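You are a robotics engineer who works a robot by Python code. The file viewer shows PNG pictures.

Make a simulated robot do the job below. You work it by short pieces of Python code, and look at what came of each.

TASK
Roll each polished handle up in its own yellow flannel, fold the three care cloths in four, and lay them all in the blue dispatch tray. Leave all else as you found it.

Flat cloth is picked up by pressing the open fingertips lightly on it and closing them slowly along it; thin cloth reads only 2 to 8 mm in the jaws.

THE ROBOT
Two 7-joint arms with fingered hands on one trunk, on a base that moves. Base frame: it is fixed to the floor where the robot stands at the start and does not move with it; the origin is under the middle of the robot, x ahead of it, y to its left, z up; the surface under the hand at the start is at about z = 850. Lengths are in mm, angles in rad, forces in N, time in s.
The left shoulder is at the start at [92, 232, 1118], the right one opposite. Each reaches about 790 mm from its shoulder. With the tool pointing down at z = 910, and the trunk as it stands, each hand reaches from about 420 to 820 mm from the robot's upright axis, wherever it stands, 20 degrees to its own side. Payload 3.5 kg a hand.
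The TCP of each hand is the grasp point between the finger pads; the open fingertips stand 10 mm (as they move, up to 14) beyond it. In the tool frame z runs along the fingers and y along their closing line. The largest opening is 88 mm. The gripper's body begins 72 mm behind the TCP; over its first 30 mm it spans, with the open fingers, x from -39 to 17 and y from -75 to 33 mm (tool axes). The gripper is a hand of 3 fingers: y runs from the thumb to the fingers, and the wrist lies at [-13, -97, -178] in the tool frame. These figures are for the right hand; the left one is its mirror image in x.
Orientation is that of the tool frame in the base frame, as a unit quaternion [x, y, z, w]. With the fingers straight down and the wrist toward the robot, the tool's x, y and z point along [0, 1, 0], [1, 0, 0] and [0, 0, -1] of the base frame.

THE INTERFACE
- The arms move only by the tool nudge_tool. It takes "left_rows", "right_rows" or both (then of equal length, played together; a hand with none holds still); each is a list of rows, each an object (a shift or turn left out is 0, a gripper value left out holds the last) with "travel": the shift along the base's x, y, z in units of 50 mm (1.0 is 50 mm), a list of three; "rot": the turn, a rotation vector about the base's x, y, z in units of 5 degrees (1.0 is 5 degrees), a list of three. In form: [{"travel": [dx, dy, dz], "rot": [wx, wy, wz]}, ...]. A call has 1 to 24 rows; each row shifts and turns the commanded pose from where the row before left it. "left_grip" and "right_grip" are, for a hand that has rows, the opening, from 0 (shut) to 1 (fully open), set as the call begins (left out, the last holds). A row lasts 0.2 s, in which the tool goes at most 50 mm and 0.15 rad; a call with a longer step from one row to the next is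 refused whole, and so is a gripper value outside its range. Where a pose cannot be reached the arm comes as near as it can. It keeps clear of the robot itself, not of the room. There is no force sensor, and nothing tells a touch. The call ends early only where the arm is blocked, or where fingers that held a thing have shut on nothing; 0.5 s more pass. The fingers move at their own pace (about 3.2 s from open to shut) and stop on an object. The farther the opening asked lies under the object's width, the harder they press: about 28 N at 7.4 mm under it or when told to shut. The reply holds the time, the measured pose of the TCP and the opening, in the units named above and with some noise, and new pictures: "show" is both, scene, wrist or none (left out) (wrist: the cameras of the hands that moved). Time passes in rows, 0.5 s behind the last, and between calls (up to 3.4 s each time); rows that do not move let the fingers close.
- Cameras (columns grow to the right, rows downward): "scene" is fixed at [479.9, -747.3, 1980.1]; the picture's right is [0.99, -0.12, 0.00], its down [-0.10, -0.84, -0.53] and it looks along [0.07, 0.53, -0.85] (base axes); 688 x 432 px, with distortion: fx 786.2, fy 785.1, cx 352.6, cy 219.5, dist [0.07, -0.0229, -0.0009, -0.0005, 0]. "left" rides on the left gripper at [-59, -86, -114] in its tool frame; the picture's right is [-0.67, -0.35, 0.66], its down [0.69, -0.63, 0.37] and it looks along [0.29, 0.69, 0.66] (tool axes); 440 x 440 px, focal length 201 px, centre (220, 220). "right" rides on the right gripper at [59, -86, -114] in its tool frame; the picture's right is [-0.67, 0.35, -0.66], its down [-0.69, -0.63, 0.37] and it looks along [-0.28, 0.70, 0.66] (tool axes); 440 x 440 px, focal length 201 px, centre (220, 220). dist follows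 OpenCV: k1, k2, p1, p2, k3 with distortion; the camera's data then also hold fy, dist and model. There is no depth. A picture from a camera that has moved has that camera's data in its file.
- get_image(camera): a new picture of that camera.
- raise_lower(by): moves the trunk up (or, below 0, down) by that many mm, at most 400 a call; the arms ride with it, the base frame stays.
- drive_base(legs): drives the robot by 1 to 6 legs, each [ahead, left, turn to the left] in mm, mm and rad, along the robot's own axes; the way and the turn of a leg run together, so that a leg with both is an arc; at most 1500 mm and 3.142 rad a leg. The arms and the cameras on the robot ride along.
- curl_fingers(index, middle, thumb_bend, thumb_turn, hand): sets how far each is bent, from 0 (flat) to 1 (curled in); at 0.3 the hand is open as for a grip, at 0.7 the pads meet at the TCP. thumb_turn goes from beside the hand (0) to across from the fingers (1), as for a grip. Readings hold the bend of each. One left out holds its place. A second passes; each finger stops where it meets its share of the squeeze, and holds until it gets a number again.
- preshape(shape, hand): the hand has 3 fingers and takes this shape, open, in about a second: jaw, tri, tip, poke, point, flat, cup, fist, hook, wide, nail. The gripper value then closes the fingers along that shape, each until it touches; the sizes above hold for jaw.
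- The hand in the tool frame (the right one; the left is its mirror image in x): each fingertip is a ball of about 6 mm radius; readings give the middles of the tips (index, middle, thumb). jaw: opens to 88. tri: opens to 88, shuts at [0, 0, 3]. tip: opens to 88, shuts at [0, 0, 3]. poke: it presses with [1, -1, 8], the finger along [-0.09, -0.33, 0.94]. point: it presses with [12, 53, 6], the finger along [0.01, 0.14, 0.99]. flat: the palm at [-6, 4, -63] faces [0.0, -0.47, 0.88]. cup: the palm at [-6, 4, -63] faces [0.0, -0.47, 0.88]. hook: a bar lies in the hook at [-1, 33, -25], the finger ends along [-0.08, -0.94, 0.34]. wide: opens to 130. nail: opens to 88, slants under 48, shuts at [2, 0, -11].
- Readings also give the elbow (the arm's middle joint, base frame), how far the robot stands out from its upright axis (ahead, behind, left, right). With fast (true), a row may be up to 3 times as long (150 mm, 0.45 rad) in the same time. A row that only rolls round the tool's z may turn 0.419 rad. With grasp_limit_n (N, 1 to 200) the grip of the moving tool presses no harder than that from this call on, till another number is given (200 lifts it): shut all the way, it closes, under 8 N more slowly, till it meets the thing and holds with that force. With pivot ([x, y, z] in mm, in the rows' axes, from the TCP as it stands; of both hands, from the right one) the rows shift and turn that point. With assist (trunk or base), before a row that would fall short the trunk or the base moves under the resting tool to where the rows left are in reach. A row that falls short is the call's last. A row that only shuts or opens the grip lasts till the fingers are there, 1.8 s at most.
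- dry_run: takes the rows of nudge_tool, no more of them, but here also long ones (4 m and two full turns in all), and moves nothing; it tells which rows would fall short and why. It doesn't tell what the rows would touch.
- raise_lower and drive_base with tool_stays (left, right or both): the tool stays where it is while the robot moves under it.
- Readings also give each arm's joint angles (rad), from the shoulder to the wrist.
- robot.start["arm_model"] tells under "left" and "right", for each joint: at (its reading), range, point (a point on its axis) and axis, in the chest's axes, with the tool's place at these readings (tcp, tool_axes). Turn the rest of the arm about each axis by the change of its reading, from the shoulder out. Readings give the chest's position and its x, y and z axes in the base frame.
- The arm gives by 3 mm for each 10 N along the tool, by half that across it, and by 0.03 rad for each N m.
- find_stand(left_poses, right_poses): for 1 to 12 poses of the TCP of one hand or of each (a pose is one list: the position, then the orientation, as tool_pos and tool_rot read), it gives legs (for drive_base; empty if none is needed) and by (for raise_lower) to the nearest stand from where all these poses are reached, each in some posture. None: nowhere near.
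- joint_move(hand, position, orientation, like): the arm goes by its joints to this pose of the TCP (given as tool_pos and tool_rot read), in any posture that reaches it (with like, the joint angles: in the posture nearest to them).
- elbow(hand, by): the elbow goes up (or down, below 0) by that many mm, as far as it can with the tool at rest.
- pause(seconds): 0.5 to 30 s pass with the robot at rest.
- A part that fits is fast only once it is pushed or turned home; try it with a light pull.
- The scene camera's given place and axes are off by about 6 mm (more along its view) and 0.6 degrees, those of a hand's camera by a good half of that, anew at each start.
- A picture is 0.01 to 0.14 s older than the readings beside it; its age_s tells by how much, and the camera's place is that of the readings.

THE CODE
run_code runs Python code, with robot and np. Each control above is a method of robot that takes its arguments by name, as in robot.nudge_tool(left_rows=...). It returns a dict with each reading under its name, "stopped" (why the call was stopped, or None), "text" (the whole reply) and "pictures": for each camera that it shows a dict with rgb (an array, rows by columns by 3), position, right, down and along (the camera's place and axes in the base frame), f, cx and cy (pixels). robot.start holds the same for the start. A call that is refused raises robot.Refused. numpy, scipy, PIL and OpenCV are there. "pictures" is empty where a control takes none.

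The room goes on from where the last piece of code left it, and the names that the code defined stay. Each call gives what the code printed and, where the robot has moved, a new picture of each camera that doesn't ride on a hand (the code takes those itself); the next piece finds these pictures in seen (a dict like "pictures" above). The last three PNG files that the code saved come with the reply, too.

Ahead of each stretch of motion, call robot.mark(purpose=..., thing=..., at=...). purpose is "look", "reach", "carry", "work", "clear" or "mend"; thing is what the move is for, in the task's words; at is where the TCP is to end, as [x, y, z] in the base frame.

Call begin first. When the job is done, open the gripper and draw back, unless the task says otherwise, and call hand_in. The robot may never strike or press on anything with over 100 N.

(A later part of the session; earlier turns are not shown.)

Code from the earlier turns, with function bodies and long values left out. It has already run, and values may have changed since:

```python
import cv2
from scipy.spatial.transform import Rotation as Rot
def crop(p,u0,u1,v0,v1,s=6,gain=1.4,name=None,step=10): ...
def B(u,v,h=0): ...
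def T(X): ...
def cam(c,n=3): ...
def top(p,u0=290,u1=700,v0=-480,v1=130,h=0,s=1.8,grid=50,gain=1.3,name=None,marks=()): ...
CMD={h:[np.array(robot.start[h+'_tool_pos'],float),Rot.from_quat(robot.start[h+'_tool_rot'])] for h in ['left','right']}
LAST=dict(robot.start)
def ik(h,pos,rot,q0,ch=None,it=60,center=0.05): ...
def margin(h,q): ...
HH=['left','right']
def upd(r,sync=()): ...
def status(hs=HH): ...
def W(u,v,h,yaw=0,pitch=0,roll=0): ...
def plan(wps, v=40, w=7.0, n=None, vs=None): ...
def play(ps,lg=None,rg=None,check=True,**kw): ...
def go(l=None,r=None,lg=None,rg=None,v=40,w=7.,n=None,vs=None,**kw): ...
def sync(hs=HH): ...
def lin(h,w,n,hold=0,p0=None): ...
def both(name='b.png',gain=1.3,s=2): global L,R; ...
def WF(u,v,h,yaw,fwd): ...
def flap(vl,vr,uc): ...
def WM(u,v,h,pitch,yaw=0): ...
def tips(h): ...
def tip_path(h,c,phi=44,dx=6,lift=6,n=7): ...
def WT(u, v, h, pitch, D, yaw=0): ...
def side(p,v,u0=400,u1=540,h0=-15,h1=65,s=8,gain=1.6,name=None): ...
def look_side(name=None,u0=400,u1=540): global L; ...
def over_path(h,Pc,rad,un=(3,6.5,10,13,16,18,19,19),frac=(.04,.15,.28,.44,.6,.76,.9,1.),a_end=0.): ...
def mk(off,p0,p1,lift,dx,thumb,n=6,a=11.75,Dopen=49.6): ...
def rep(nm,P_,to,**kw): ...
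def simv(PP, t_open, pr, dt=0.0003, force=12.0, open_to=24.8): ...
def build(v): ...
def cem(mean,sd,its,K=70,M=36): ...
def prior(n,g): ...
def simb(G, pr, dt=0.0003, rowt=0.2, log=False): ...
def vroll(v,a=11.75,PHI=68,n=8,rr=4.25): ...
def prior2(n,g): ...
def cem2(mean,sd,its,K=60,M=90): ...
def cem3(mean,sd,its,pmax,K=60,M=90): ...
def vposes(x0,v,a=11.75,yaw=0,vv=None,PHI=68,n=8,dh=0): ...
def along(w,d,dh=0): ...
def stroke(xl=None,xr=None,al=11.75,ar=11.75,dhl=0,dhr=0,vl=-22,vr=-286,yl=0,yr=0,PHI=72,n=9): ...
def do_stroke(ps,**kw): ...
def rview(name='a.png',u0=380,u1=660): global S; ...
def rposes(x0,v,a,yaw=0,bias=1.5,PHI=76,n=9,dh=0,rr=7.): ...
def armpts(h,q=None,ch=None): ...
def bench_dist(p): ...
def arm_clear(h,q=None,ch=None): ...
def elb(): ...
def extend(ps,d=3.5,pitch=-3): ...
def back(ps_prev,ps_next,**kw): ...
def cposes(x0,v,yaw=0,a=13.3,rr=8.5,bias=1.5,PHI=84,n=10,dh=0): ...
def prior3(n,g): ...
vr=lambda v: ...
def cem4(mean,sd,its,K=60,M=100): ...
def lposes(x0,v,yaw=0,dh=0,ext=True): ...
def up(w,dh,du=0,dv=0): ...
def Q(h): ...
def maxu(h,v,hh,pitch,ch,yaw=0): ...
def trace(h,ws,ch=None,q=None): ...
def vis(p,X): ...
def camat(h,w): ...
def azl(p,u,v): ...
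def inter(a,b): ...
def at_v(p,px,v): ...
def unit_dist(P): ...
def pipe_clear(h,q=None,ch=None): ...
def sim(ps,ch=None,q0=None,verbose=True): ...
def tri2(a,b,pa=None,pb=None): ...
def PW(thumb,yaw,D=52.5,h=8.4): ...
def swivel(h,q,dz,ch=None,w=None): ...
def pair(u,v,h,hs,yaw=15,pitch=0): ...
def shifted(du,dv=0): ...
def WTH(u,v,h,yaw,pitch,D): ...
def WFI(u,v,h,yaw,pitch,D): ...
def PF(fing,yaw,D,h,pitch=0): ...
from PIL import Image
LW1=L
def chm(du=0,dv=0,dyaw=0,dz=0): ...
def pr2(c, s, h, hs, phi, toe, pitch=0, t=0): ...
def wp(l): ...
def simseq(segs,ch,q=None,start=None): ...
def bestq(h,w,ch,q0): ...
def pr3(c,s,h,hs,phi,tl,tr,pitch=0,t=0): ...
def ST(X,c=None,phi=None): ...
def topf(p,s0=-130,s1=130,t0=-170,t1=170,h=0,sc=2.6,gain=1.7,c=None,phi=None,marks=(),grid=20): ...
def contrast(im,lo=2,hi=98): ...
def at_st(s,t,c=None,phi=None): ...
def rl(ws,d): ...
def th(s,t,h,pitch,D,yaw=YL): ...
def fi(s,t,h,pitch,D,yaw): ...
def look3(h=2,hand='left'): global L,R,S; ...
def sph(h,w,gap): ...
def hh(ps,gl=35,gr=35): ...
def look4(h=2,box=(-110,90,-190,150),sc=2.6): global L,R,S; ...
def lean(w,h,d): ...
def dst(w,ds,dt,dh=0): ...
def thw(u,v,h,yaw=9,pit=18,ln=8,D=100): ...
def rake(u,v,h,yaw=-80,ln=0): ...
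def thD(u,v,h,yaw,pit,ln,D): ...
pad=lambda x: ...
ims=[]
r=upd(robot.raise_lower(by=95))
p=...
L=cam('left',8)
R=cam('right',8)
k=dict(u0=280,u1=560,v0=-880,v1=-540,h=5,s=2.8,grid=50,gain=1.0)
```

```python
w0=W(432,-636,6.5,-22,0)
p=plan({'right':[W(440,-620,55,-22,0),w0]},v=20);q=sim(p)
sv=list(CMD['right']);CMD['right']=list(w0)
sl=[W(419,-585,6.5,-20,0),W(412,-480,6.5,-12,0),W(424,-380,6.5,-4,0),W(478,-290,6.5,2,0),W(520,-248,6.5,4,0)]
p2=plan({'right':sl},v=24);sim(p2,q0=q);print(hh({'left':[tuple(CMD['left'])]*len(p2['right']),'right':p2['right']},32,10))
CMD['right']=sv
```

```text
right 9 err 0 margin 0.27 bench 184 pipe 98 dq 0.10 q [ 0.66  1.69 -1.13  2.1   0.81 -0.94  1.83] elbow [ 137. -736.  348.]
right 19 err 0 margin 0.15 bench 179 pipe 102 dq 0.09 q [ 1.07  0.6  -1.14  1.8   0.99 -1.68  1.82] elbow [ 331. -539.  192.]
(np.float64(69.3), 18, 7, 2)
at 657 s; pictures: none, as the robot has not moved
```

```python
robot.mark(purpose='reach',thing='white care cloth',at=[float(x) for x in w0[0]])
play(p,None,9)
status(['right']);print('pipe',pipe_clear('right'));both('b.png',gain=1.2)
```

```text
right uvh [ 430.3 -635.6   10. ] err [-1.7  0.4  3.5] rot err [ 0.2 -0.  -0.1] gap 7.4 bend [0.67, 0.66, 0.66, 1.0] 
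     tips [[441.6, -634.8, 7.2], [436.3, -648.0, 6.7], [420.0, -631.0, 8.4]] q [0.667, 1.71, -1.131, 2.122, 0.815, -0.946, 1.847]
pipe 100.68142794108472
at 659 s; pictures: scene, b.png
```

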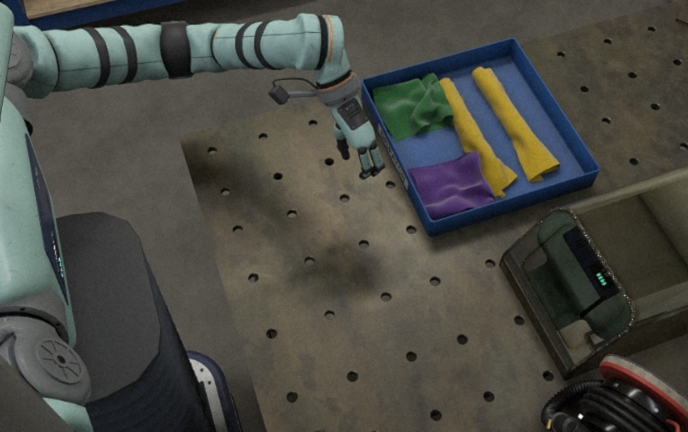

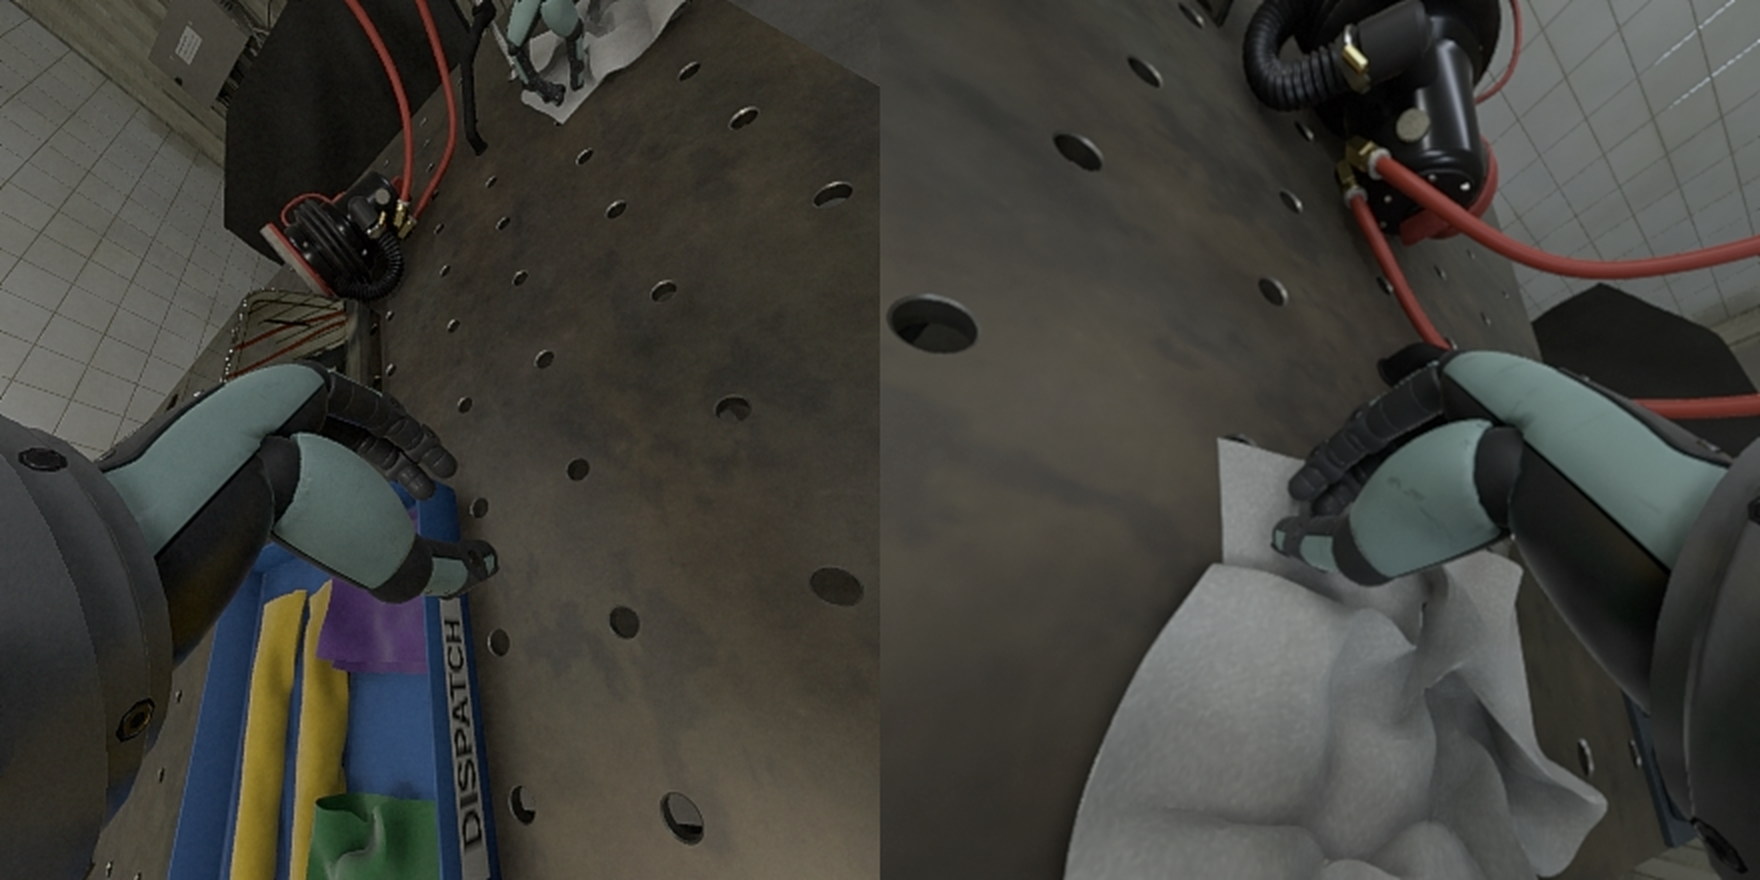

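```python
sl=[W(422,-585,6.2,-19,0),W(420,-470,6.2,-10,0)]
robot.mark(purpose='carry',thing='white care cloth (slide to the free part of the bench)',at=[float(x) for x in B(520,-248,6)])
go(r=sl,v=20)
status(['right'])
L=cam('left',8);R=cam('right',8);S=cam('scene',6)
k=dict(u0=280,u1=600,v0=-720,v1=-400,h=5,s=2.0,grid=50,gain=1.0)
Image.fromarray(np.hstack([top(L,**k),top(R,**k),top(S,**k)])).save('c.png');both('b.png',gain=1.2)
```

```text
right uvh [ 418.6 -470.3    9.8] err [-1.4 -0.3  3.6] rot err [-0.1 -0.1 -0. ] gap 10.7 bend [0.66, 0.66, 0.65, 1.0] 
     tips [[430.2, -467.8, 6.5], [427.0, -481.2, 6.5], [407.7, -467.6, 8.4]] q [0.796, 1.367, -1.15, 2.363, 0.881, -1.494, 2.033]
at 662 s; pictures: scene, c.png, b.png
```

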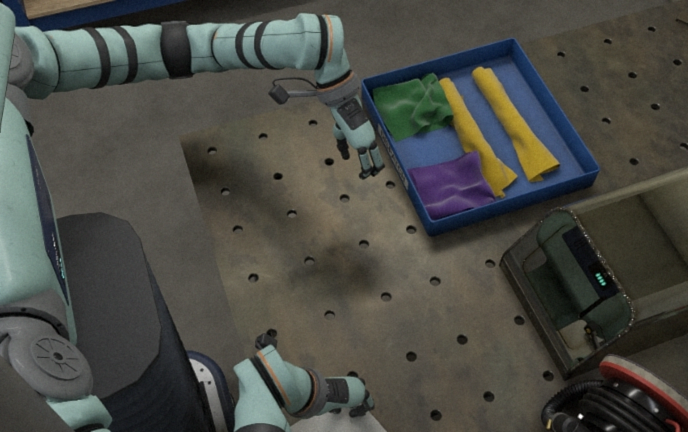

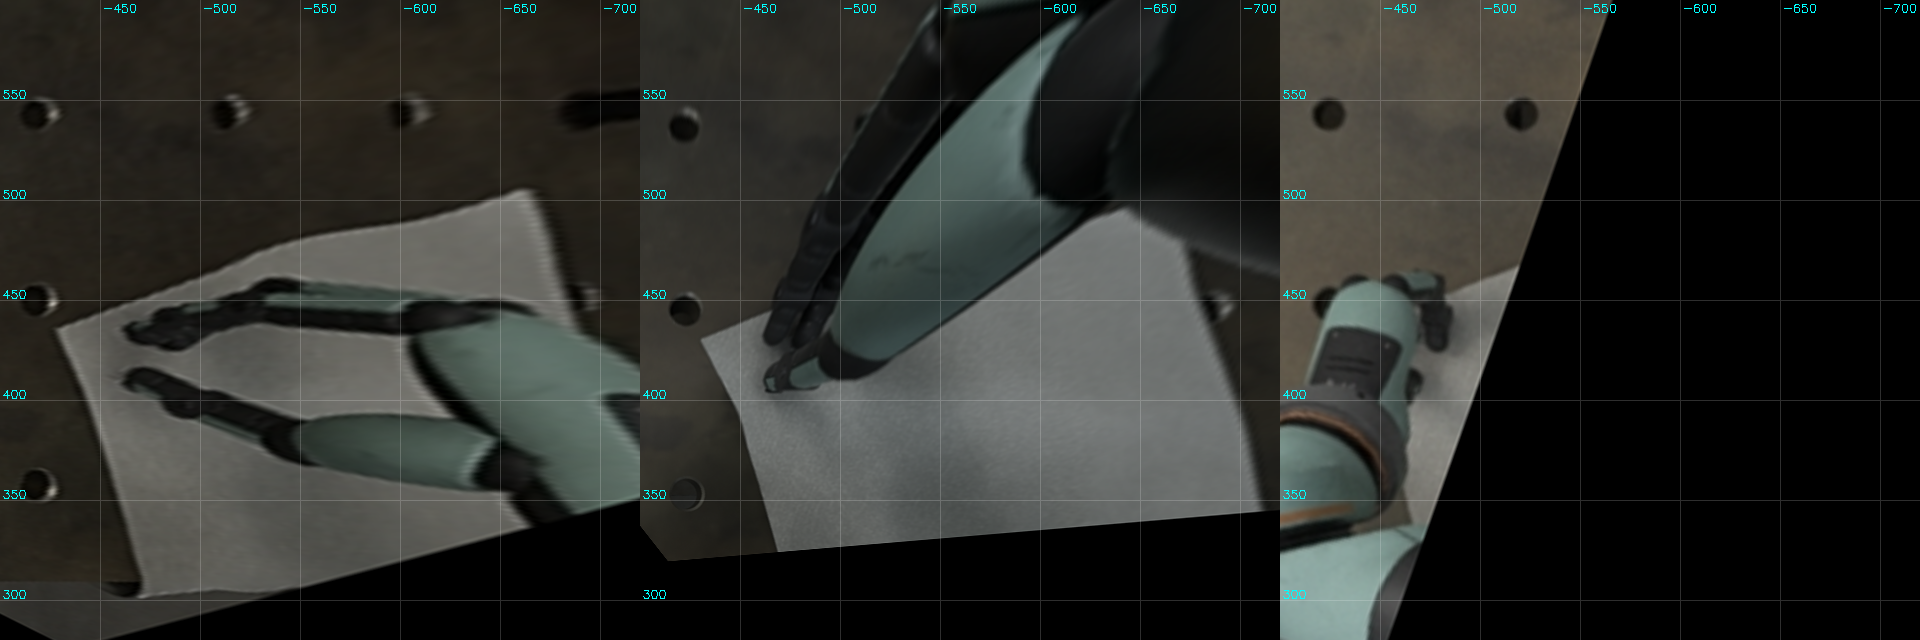

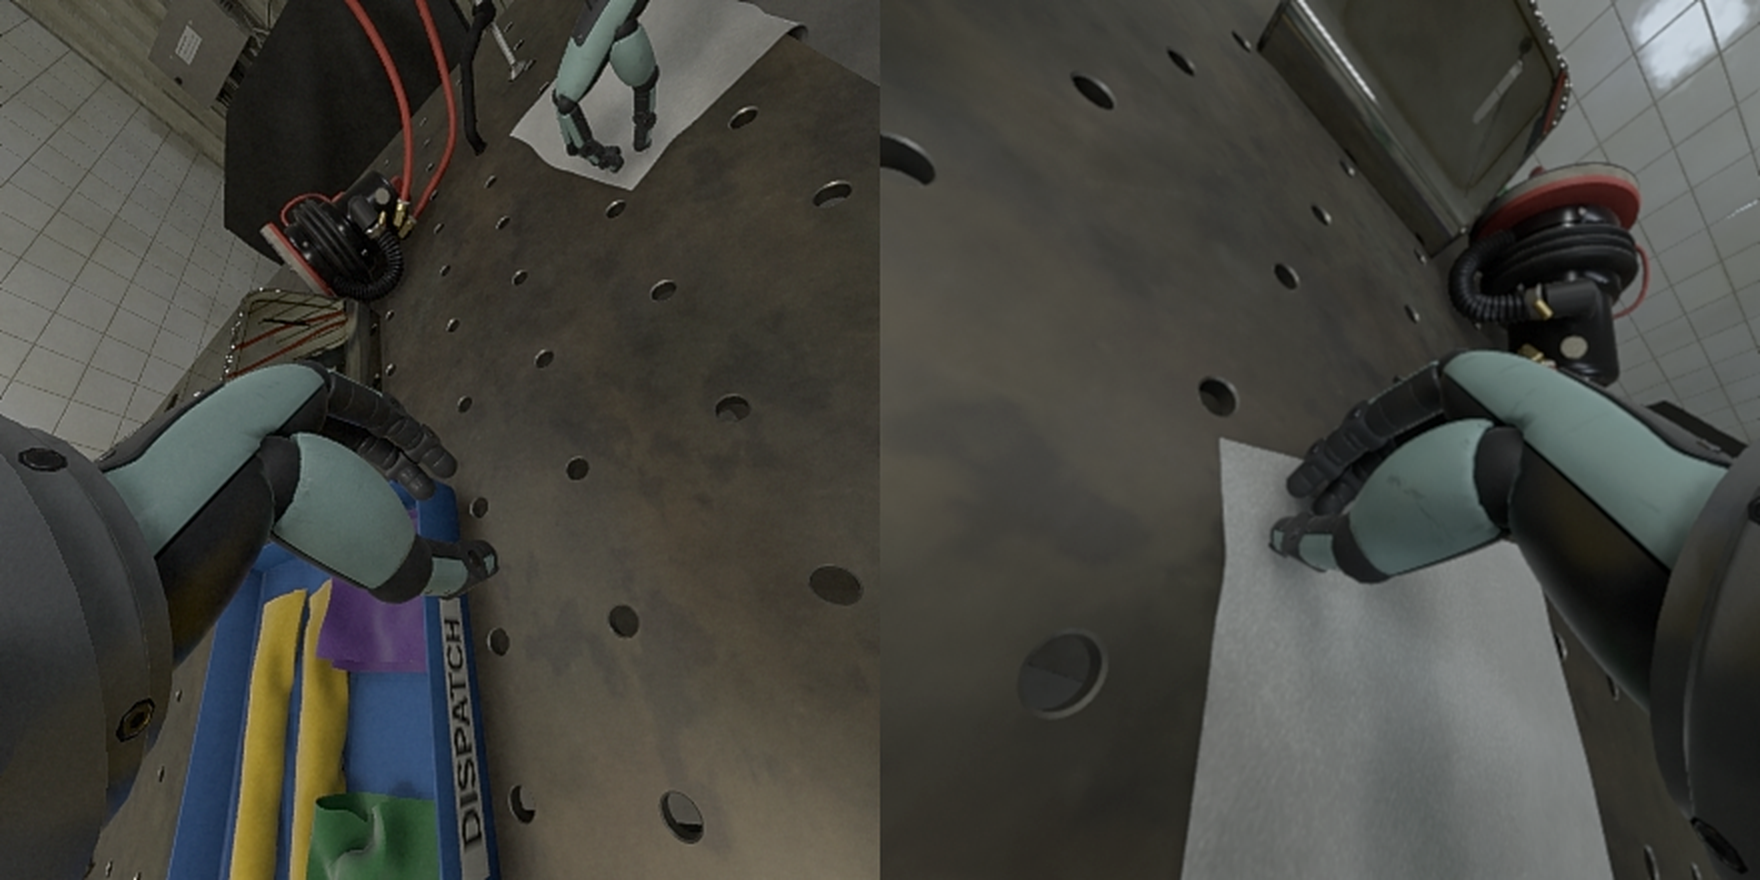

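```python
im=top(S,u0=290,u1=740,v0=-560,v1=-40,h=0,s=2.4,grid=50,gain=1.3,name='a.png')
sl=[W(470,-445,6.2,-13,0),W(560,-372,6.0,-20,0),W(615,-330,6.0,-24,0)]
p=plan({'right':sl},v=20);sim(p);print(hh({'left':[tuple(CMD['left'])]*len(p['right']),'right':p['right']},32,10))
```

```text
right 14 err 0 margin 0.21 bench 184 pipe 105 dq 0.10 q [ 1.16  0.59 -1.11  1.42  1.07 -1.72  2.02] elbow [ 346. -528.  214.]
(np.float64(29.2), 13, 5, 0)
at 662 s; pictures: a.png
```

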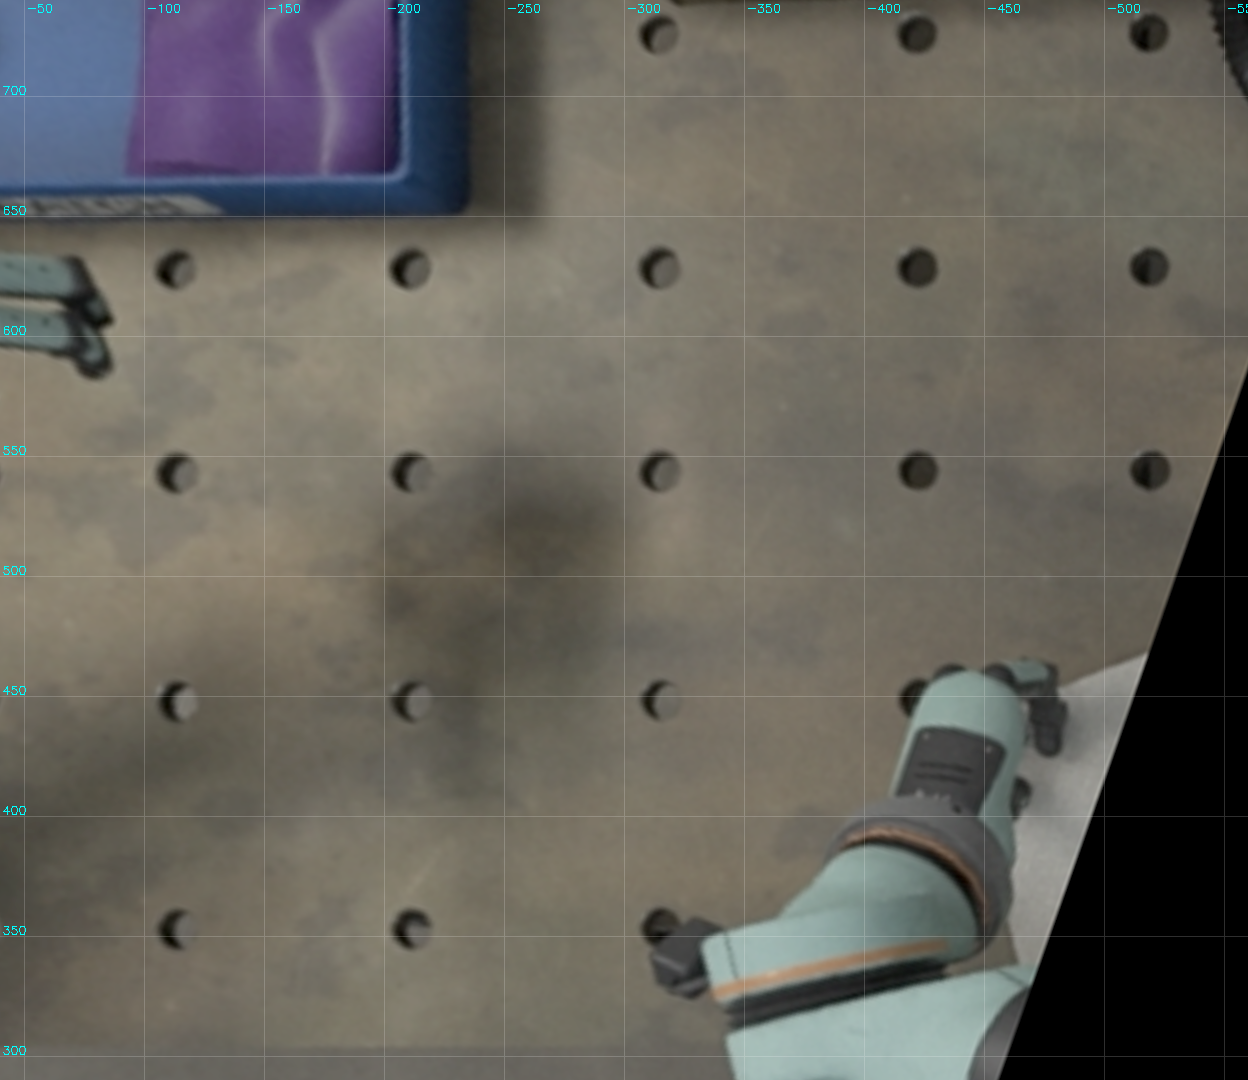

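```python
sl=[W(478,-440,6.2,-12,0),W(545,-362,6.0,-17,0),W(610,-284,6.0,-20,0)]
ll=[W(505,-150,125,-50,0),W(455,-160,110,-28,0),W(420,-185,95,-12,0)]
p=plan({'left':ll,'right':sl},v=20);sim(p);print(hh(p,32,10))
robot.mark(purpose='carry',thing='white care cloth (slide to the free part of the bench)',at=[float(x) for x in sl[-1][0]])
play(p)
status()
L=cam('left',8);R=cam('right',8);S=cam('scene',6)
k=dict(u0=340,u1=700,v0=-540,v1=-200,h=2,s=1.9,grid=50,gain=1.1)
Image.fromarray(np.hstack([top(L,**k),top(R,**k),top(S,**k)])).save('c.png');both('b.png',gain=1.2)
```

```text
left 15 err 0 margin 0.30 bench 176 pipe 641 dq 0.16 q [ 1.05  0.54 -0.98  2.21  1.35 -2.27  2.1 ] elbow [333. 120. 182.]
right 15 err 0 margin 0.21 bench 184 pipe 105 dq 0.09 q [ 1.19  0.5  -1.13  1.38  1.06 -1.72  2.01] elbow [ 353. -499.  211.]
(np.float64(22.4), 11, 5, 0)
left uvh [ 418.4 -183.3   97.6] err [-1.6  1.7  2.6] rot err [ 0.1 -0.1 -0.3] gap 33.5 bend [0.56, 0.56, 0.54, 1.0] 
     tips [[438.7, -193.8, 94.0], [442.1, -179.5, 94.2], [396.7, -177.7, 95.8]] q [0.963, 0.469, -0.894, 2.229, 1.365, -2.395, 2.077]
right uvh [ 609.  -283.1    9.9] err [-1.   0.9  3.9] rot err [ 0.4 -0.2 -0.3] gap 9.8 bend [0.65, 0.66, 0.66, 1.0] 
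     tips [[620.9, -282.6, 6.6], [615.7, -295.5, 6.7], [598.3, -279.1, 7.7]] q [1.222, 0.518, -1.173, 1.415, 1.093, -1.724, 2.054]
at 666 s; pictures: scene, c.png, b.png
```

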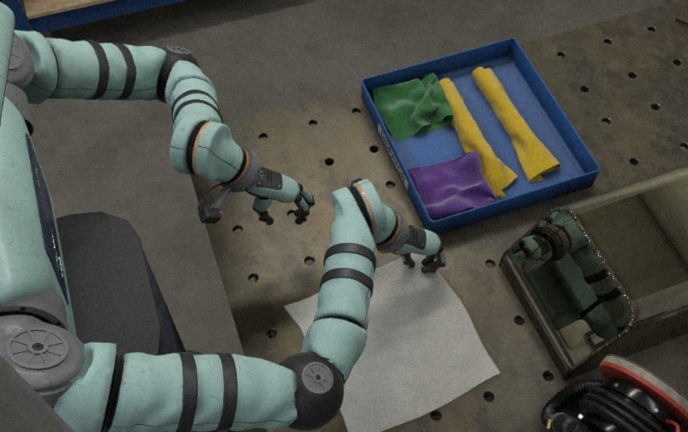

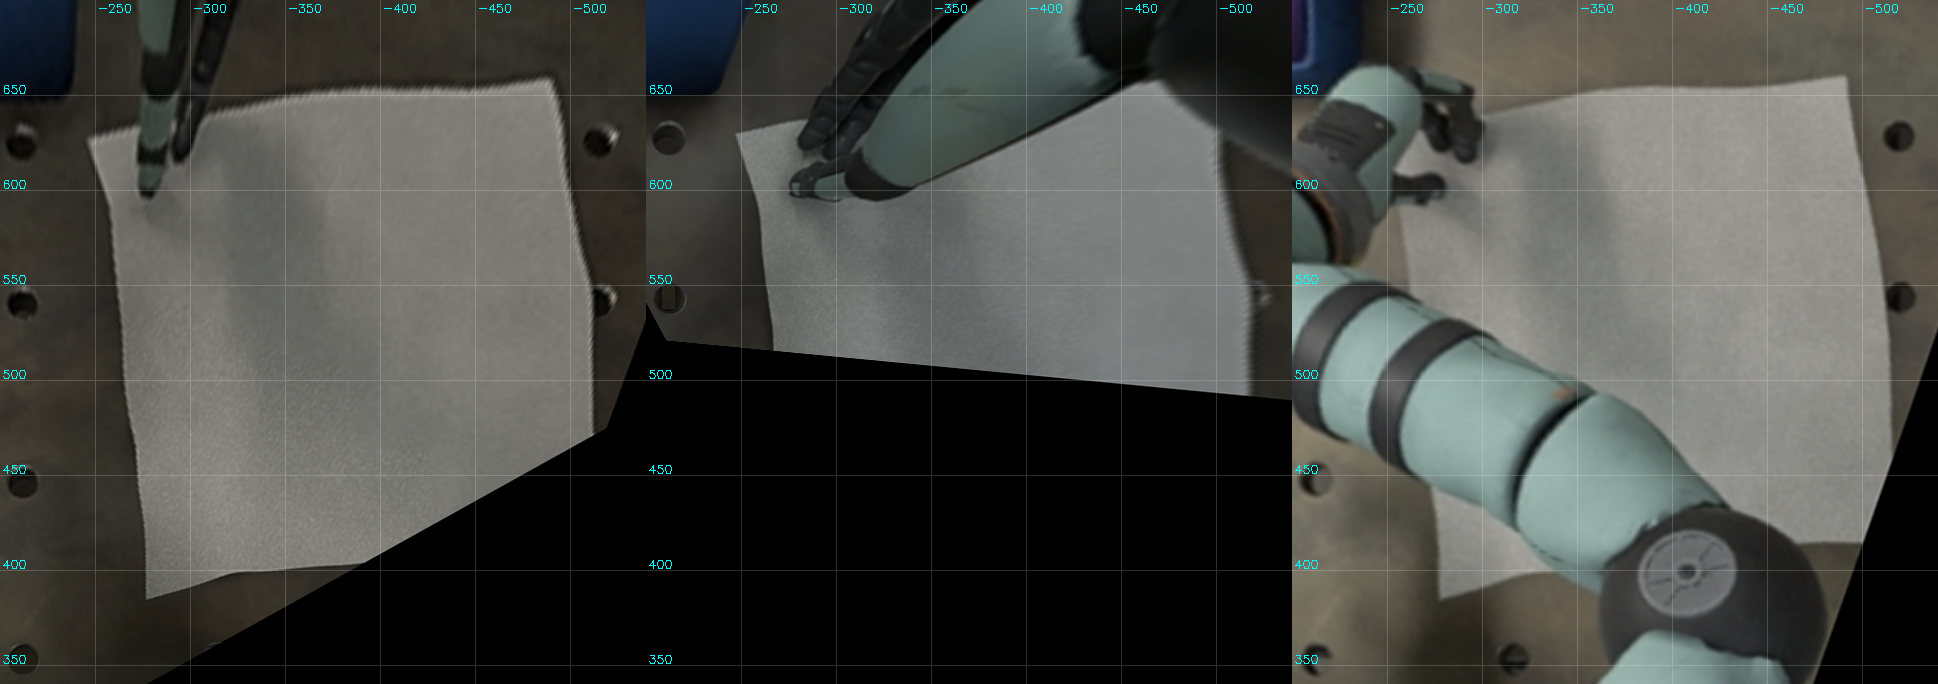

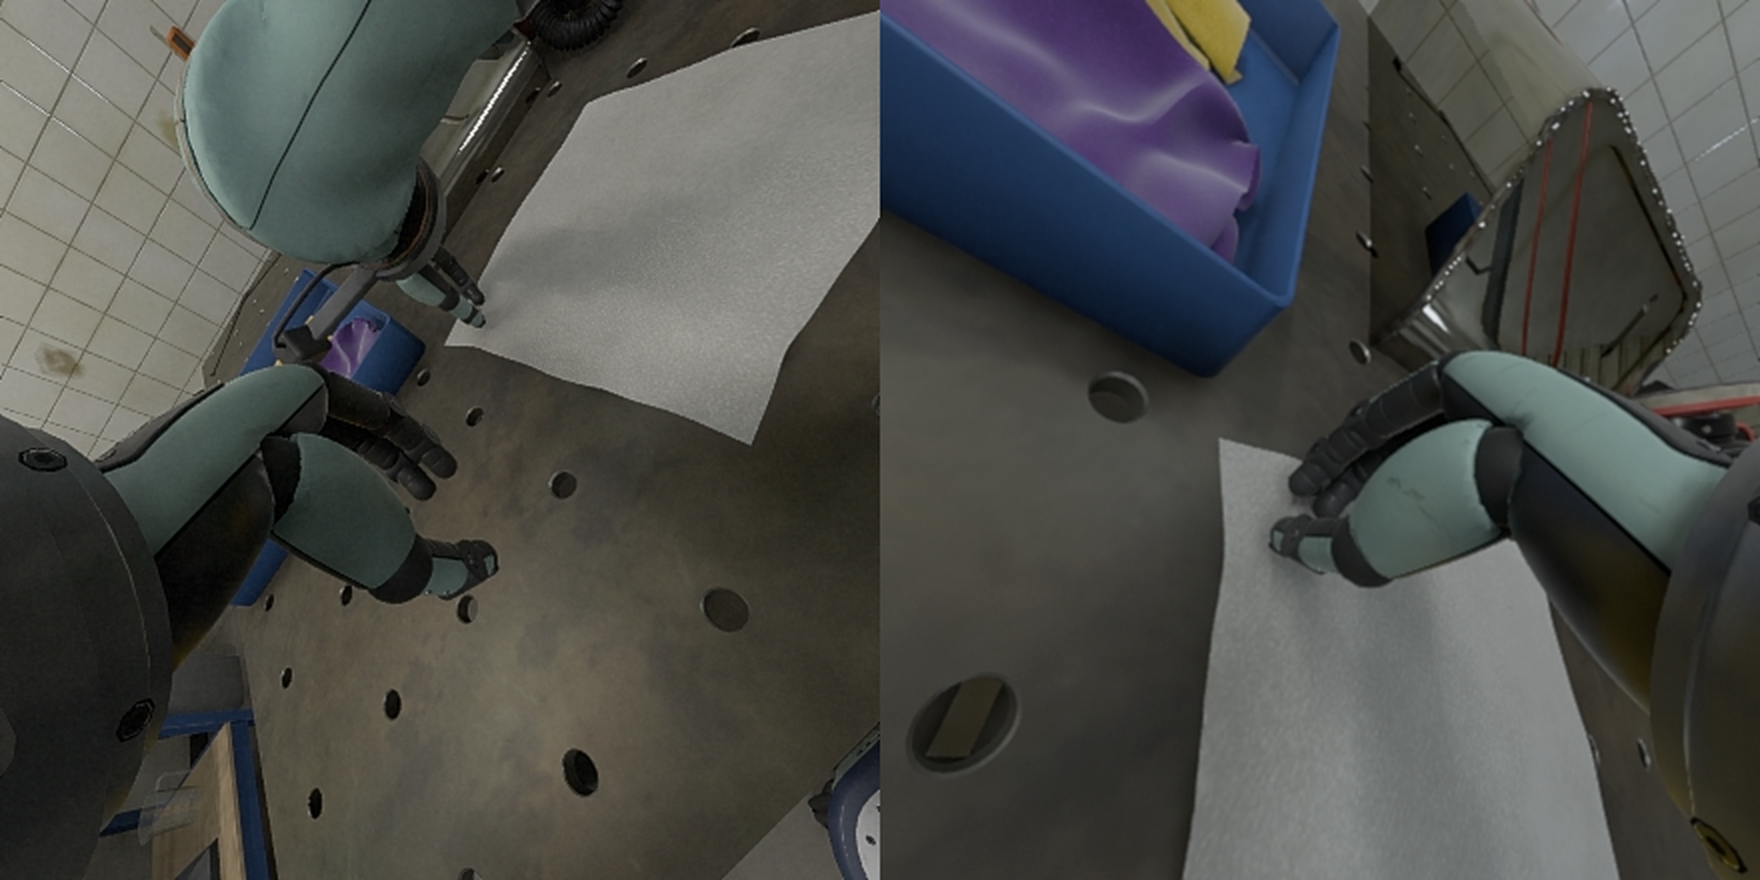

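```python
def fold1(C_,PH_,tl=20,tr=28):
    return [pr3(C_,-70,226,97,PH_,tl,tr,-18),pr3(C_,-42,194,97,PH_,tl,tr,-14),pr3(C_,32,134,97,PH_,tl,tr,-7),pr3(C_,90,90,97,PH_,tl,tr,-4),pr3(C_,50,45,97,PH_,tl,tr,-15),pr3(C_,5,12,97,PH_,tl,tr,-15)]
pL0=PW((394,-285),2,45,7.5);pR0=PW((424,-511),12,45,7.0)
q0=sim(plan({'left':[up(pL0,50),pL0],'right':[W(520,-400,70,0,0),pR0]},v=30))
def margins(seq,q):
    q=dict(q);out=[]
    prev=None
    for ws in seq:
        m=[]
        for h,w in zip(HH,ws):
            e=0
            steps=[w] if prev is None else lin(h,w,6,p0=prev[HH.index(h)])
            for s_ in steps: q[h],e,a,el=ik(h,s_[0],s_[1],q[h],None,it=14,center=0.01)
            m.append(round(float(margin(h,q[h]).min()),2) if e<1.5 and a<0.02 else -1)
        prev=ws;out.append(m)
    return out
for C_,PH_ in (((512,-270),-45),((500,-200),-45),((500,-170),-45),((505,-200),-55),((530,-290),-55),((535,-290),-45)):
    f=fold1(C_,PH_)
    ax=PH_+90
    gl=PW(at_st(-40,-113,C_,PH_),ax-27,45,7);gr=PW(at_st(66,-113,C_,PH_),ax+22,45,7)
    m=margins([(pL0,pR0),(up(pL0,100,40),up(pR0,100,40))]+f+[(up(gl,40),up(gr,40)),(gl,gr),(up(gl,120,60,40),up(gr,120,60,40))],q0)
    print(C_,PH_,m,hh({'left':[gl],'right':[gr]},32,32)[0],'far corner',at_st(76,124,C_,PH_).round())
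```

```text
left 12 err 0 margin 0.34 bench 155 pipe 525 dq 0.11 q [ 1.09  0.17 -1.24  1.77  1.13 -2.24  2.4 ] elbow [329.  11. 156.]
right 12 err 0 margin 0.34 bench 185 pipe 103 dq 0.14 q [ 0.68  1.49 -1.02  2.16  0.9  -0.88  1.27] elbow [ 169. -726.  300.]
(512, -270) -45 [[0.57, 0.35], [0.5, 0.38], [0.77, 0.31], [0.92, 0.28], [0.73, 0.32], [0.49, 0.44], [0.51, 0.5], [0.66, 0.45], [0.1, 0.64], [0.28, 0.7], [0.05, 0.79]] 8.6 far corner [ 653. -236.]
(500, -200) -45 [[0.57, 0.35], [0.5, 0.38], [0.67, 0.35], [0.83, 0.38], [0.92, 0.37], [0.73, 0.46], [0.75, 0.54], [0.87, 0.51], [-1, 0.59], [0.06, 0.65], [0.25, 0.83]] 8.6 far corner [ 641. -166.]
(500, -170) -45 [[0.57, 0.35], [0.5, 0.38], [0.64, 0.34], [0.79, 0.41], [0.99, 0.44], [0.8, 0.5], [0.82, 0.59], [0.93, 0.47], [-1, 0.61], [0.06, 0.67], [0.27, 0.86]] 8.6 far corner [ 641. -136.]
(505, -200) -55 [[0.57, 0.35], [0.5, 0.38], [0.65, 0.19], [0.78, 0.27], [0.83, 0.28], [0.62, 0.34], [0.64, 0.42], [0.77, 0.27], [0.11, 0.48], [0.38, 0.54], [0.11, 0.7]] 8.6 far corner [ 650. -191.]
(530, -290) -55 [[0.57, 0.35], [0.5, 0.38], [0.77, 0.34], [0.77, 0.34], [0.52, 0.34], [-1, 0.43], [-1, 0.51], [-1, 0.48], [-1, 0.58], [-1, 0.64], [-1, 0.78]] 8.6 far corner [ 675. -281.]
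(535, -290) -45 [[0.57, 0.35], [0.5, 0.38], [0.78, 0.36], [0.84, 0.33], [0.62, 0.39], [-1, 0.52], [-1, 0.59], [-1, 0.52], [-1, 0.76], [-1, 0.82], [-1, 0.74]] 8.6 far corner [ 676. -256.]
at 666 s; pictures: none, as the robot has not moved
```

```python
pL0=PW((395,-285),-16,45,7.5);pR0=PW((424,-511),29,45,6.5)
p=plan({'left':[W(418,-215,85,-13,0),W(417,-262,65,-15,0),up(pL0,34)],'right':[W(590,-315,50,-12,0),W(500,-440,70,15,0),up(pR0,34)]},v=32);q0=sim(p);print(hh(p,32,32))
for C_,PH_ in (((492,-250),-53),((500,-265),-53),((490,-235),-56),((505,-285),-55)):
    f=fold1(C_,PH_,20,30)
    ax=PH_+90
    gl=PW(at_st(-40,-113,C_,PH_),ax-28,45,7);gr=PW(at_st(66,-113,C_,PH_),ax+22,45,7)
    m=margins([(pL0,pR0),(up(pL0,100,30),up(pR0,100,30))]+f+[(up(gl,30),up(gr,30)),(gl,gr),(up(gl,120,70,50),up(gr,120,70,50))],q0)
    print(C_,PH_,m,'tray corner t',ST((648,-235,0),np.array(C_),PH_))
```

```text
left 11 err 0 margin 0.33 bench 155 pipe 540 dq 0.05 q [ 1.08  0.23 -1.14  1.87  1.08 -2.07  1.98] elbow [333.  29. 159.]
right 11 err 0 margin 0.36 bench 201 pipe 102 dq 0.18 q [ 0.74  1.58 -1.01  2.15  1.24 -0.69  0.69] elbow [ 162. -729.  329.]
(np.float64(30.5), 3, 6, 0)
(492, -250) -53 [[0.63, 0.41], [0.66, 0.41], [0.69, 0.27], [0.83, 0.27], [0.77, 0.25], [0.55, 0.31], [0.57, 0.4], [0.71, 0.39], [0.14, 0.45], [0.33, 0.5], [0.02, 0.68]] tray corner t [ 81.9 133.6   0. ]
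(500, -265) -53 [[0.63, 0.41], [0.66, 0.41], [0.72, 0.31], [0.86, 0.27], [0.71, 0.25], [0.41, 0.33], [0.48, 0.42], [0.65, 0.4], [0.22, 0.49], [0.38, 0.53], [0.04, 0.72]] tray corner t [ 65.1 136.3   0. ]
(490, -235) -56 [[0.63, 0.41], [0.66, 0.41], [0.66, 0.2], [0.8, 0.27], [0.79, 0.27], [0.57, 0.31], [0.59, 0.4], [0.73, 0.27], [0.17, 0.41], [0.35, 0.45], [-1, 0.64]] tray corner t [ 88.4 131.    0. ]
(505, -285) -55 [[0.63, 0.41], [0.66, 0.41], [0.74, 0.3], [0.86, 0.26], [0.63, 0.25], [-1, 0.33], [-1, 0.41], [-1, 0.39], [-1, 0.49], [-1, 0.53], [-1, 0.7]] tray corner t [ 41.1 145.8   0. ]
at 666 s; pictures: none, as the robot has not moved
```

```python
C=(498,-258);PH=-54
p=plan({'left':[W(419,-190,93,-12,0),W(418,-222,82,-13,0),W(417,-265,62,-15,0),up(pL0,32)],'right':[W(606,-288,26,-19,0),W(570,-345,62,-7,0),W(490,-450,68,18,0),up(pR0,32)]},v=32);print(hh(p,32,32))
robot.mark(purpose='reach',thing='white care cloth (near corners)',at=[float(x) for x in pR0[0]])
play(p,32,32)
status()
def corners(cl,cr,h=2,r=50,s=8,gain=1.1):
    global L,R
    L=cam('left',8);R=cam('right',8)
    o=[]
    for P_,c_,hd in ((L,cl,'left'),(R,cr,'right')):
        p_=np.array(LAST[hd+'_tool_pos']);r_=Rot.from_quat(LAST[hd+'_tool_rot'])
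        mk=[T(p_+r_.apply(t))[:2] for t in LAST[hd+'_fingertips']]
        o.append(top(P_,u0=c_[0]-r,u1=c_[0]+r,v0=c_[1]-r,v1=c_[1]+r,h=h,s=s,grid=10,gain=gain,marks=mk))
    Image.fromarray(np.hstack(o)).save('c.png')
corners((415,-290),(445,-505))
```

```text
(np.float64(34.8), 2, 6, 0)
left uvh [ 415.  -290.2   42. ] err [-1.6  1.   2.5] rot err [ 0.   0.2 -0.1] gap 33.5 bend [0.56, 0.56, 0.54, 1.0] 
     tips [[434.6, -302.0, 38.3], [439.0, -287.9, 38.5], [393.8, -283.1, 40.3]] q [1.014, 0.202, -1.087, 1.897, 1.051, -2.131, 1.941]
right uvh [ 442.1 -500.4   40.2] err [-1.6 -0.3  1.7] rot err [ 0.2  0.1 -0.2] gap 31.9 bend [0.56, 0.56, 0.56, 1.0] 
     tips [[458.7, -486.1, 37.3], [465.7, -497.6, 37.2], [422.3, -511.9, 38.5]] q [0.735, 1.588, -1.002, 2.173, 1.222, -0.695, 0.719]
at 670 s; pictures: scene, c.png
```

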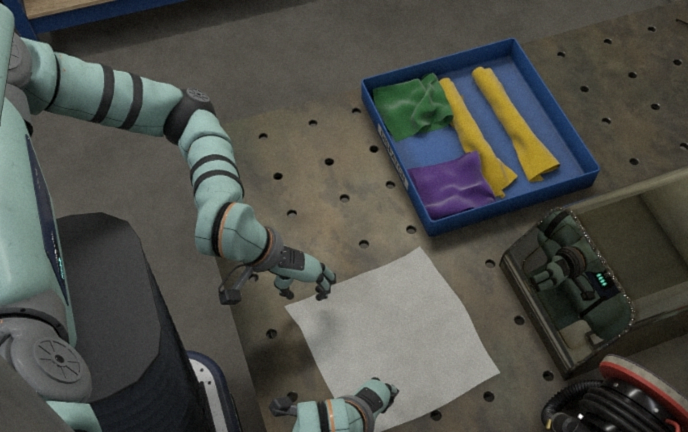

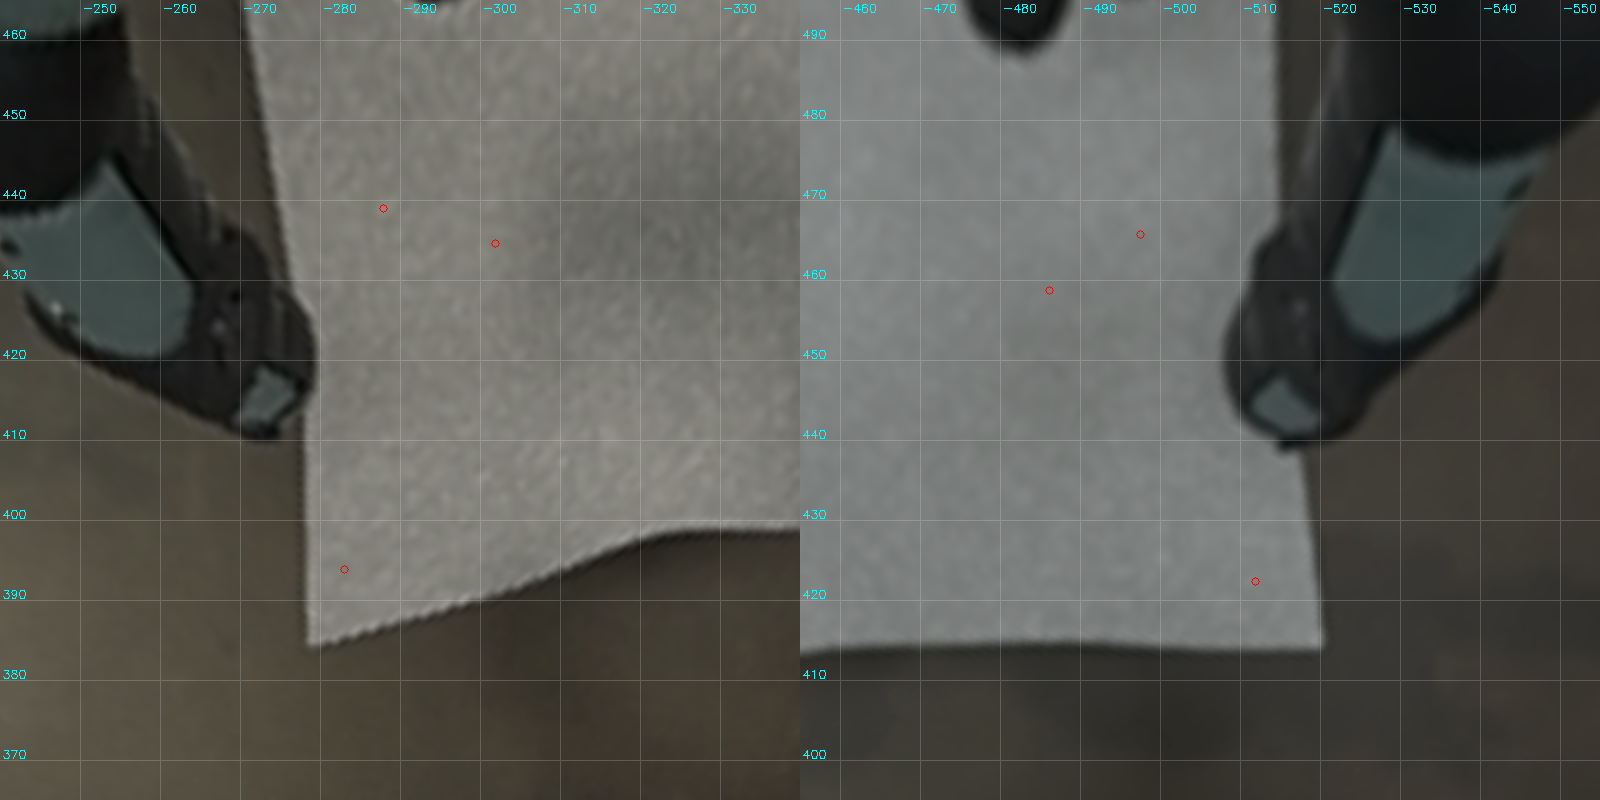

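```python
def tilt(w,d): return (w[0],w[1]*Rot.from_euler('x',-d,degrees=True))
t_=tilt(W(0,0,0,0,0),10);print((t_[1]*W(0,0,0,0,10)[1].inv()).magnitude())
pL=tilt(up(pL0,-1.8,2.5,-4.3),2);pR=tilt(up(pR0,-0.2,1,1.5),1.5)
go([pL],[pR],v=14)
status()
```

```text
1.1274701747425641e-16
left uvh [ 416.8 -294.2   10.1] err [-2.4  1.3  4.4] rot err [ 0.2  0.1 -0.1] gap 33.6 bend [0.56, 0.56, 0.54, 1.0] 
     tips [[436.5, -306.1, 7.2], [440.8, -292.0, 7.5], [395.6, -287.2, 7.6]] q [0.984, 0.206, -1.166, 1.843, 0.897, -1.988, 1.901]
right uvh [ 441.9 -498.3   10. ] err [-2.8  0.3  3.7] rot err [0.2 0.2 0. ] gap 32.0 bend [0.56, 0.56, 0.55, 1.0] 
     tips [[458.5, -483.9, 7.6], [465.5, -495.3, 7.5], [422.7, -508.6, 7.6]] q [0.66, 1.524, -1.004, 2.128, 1.08, -0.639, 0.747]
at 671 s; pictures: scene
```

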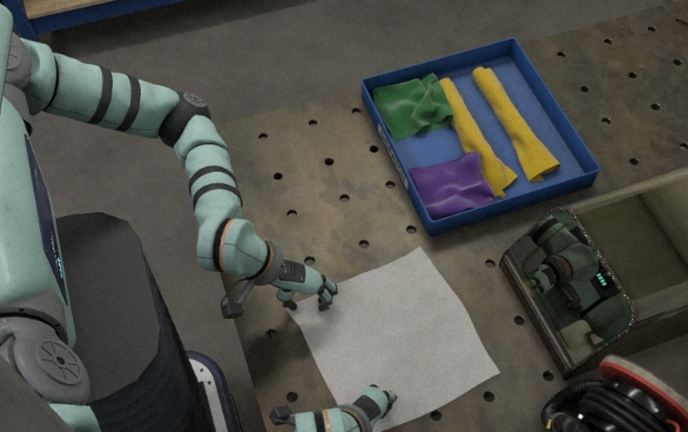

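```python
robot.mark(purpose='work',thing='white care cloth (pinch the near corners)',at=[float(x) for x in along(pR,8)[0]])
play({'left':lin('left',along(pL,8,0.3),6,2),'right':lin('right',along(pR,8,0.0),6,2)},0,0,grasp_limit_n=15)
status()
both('b.png',gain=1.2)
```

```text
left uvh [ 424.2 -296.6   10.9] err [-2.6  1.1  4.9] rot err [ 0.2  0.1 -0.1] gap 0.0 bend [0.7, 0.71, 0.7, 1.0] 
     tips [[422.8, -301.3, 7.1], [426.5, -286.6, 6.0], [417.7, -294.7, 6.6]] q [0.998, 0.202, -1.159, 1.815, 0.895, -1.962, 1.878]
right uvh [ 449.9 -494.3   10.5] err [-1.8  0.4  4.2] rot err [ 0.2  0.1 -0.1] gap 0.0 bend [0.71, 0.71, 0.68, 1.0] 
     tips [[447.3, -490.4, 7.0], [454.9, -501.2, 6.3], [441.4, -500.0, 7.3]] q [0.682, 1.497, -1.007, 2.107, 1.098, -0.658, 0.742]
at 673 s; pictures: scene, b.png
```

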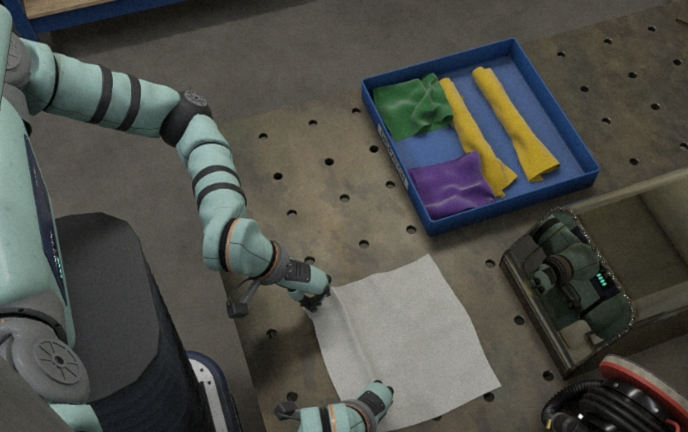

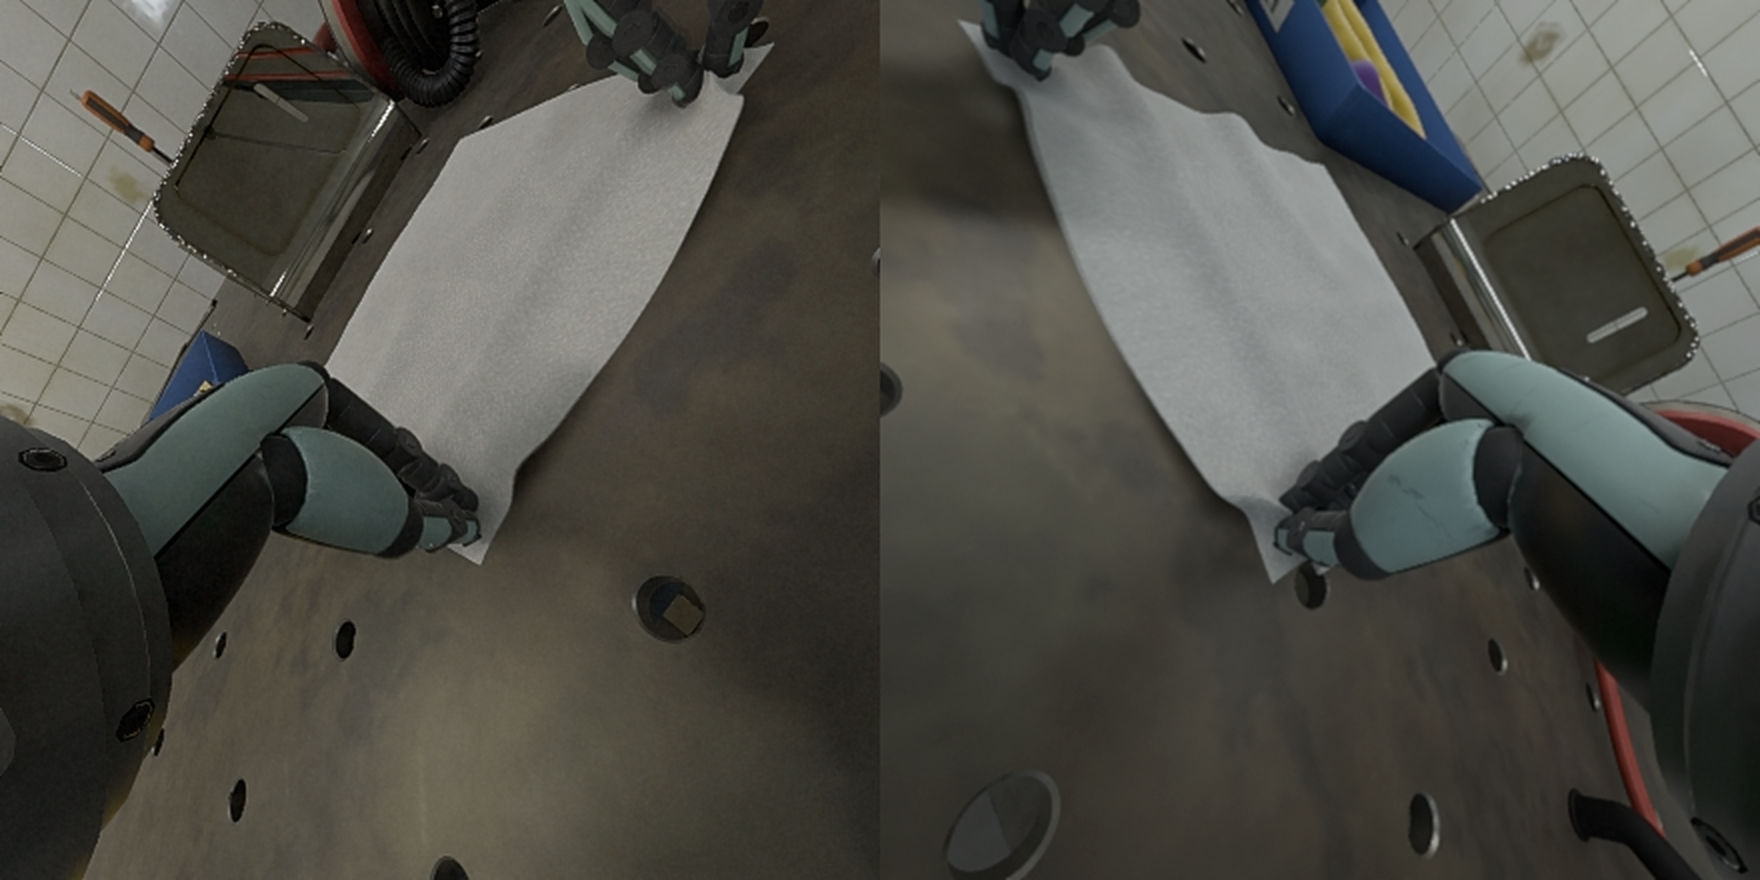

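```python
HS=98.5
hang=pr3(C,-70,228,HS,PH,20,29,-18)
l=[pr3((452,-395),0,60,99,6,23,22,-3),pr3((478,-370),0,150,99,-6,22,23,-10),pr3((478,-295),0,215,HS,-28,21,26,-16),hang]
p=plan(wp(l),v=26,w=5.5);sim(p);print(hh(p,0,0),len(p['left']))
robot.mark(purpose='work',thing='white care cloth (first fold)',at=[float(x) for x in hang[1][0]])
play(p)
status()
S=cam('scene',6);both('b.png',gain=1.2)
crop(S,230,430,100,300,s=5,gain=1.2,name='a.png');
```

```text
left 17 err 0 margin 0.59 bench 145 pipe 534 dq 0.12 q [ 1.43  0.56 -0.68  1.4   2.14 -2.16  0.49] elbow [376.  96. 300.]
right 17 err 0 margin 0.29 bench 199 pipe 101 dq 0.20 q [ 2.06  0.9  -1.48  2.18  2.26 -1.82  2.68] elbow [ 329. -537.  482.]
(np.float64(80.2), 13, 0, 0) 17
left uvh [ 535.5 -141.8  230.6] err [-1.   1.7  2.6] rot err [-0.1 -0.1 -0.2] gap 0.0 bend [0.7, 0.71, 0.72, 1.0] 
     tips [[530.0, -143.7, 226.3], [545.6, -138.8, 226.8], [537.1, -139.1, 232.1]] q [1.389, 0.51, -0.565, 1.436, 2.162, -2.318, 0.593]
right uvh [ 375.7 -258.8  230.3] err [-1.5  0.5  2.3] rot err [-0.2  0.  -0.2] gap 0.0 bend [0.71, 0.71, 0.69, 1.0] 
     tips [[377.1, -254.0, 227.5], [371.2, -265.0, 226.0], [367.1, -254.9, 230.0]] q [2.033, 0.901, -1.424, 2.194, 2.302, -1.892, 2.747]
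at 678 s; pictures: scene, b.png, a.png
```

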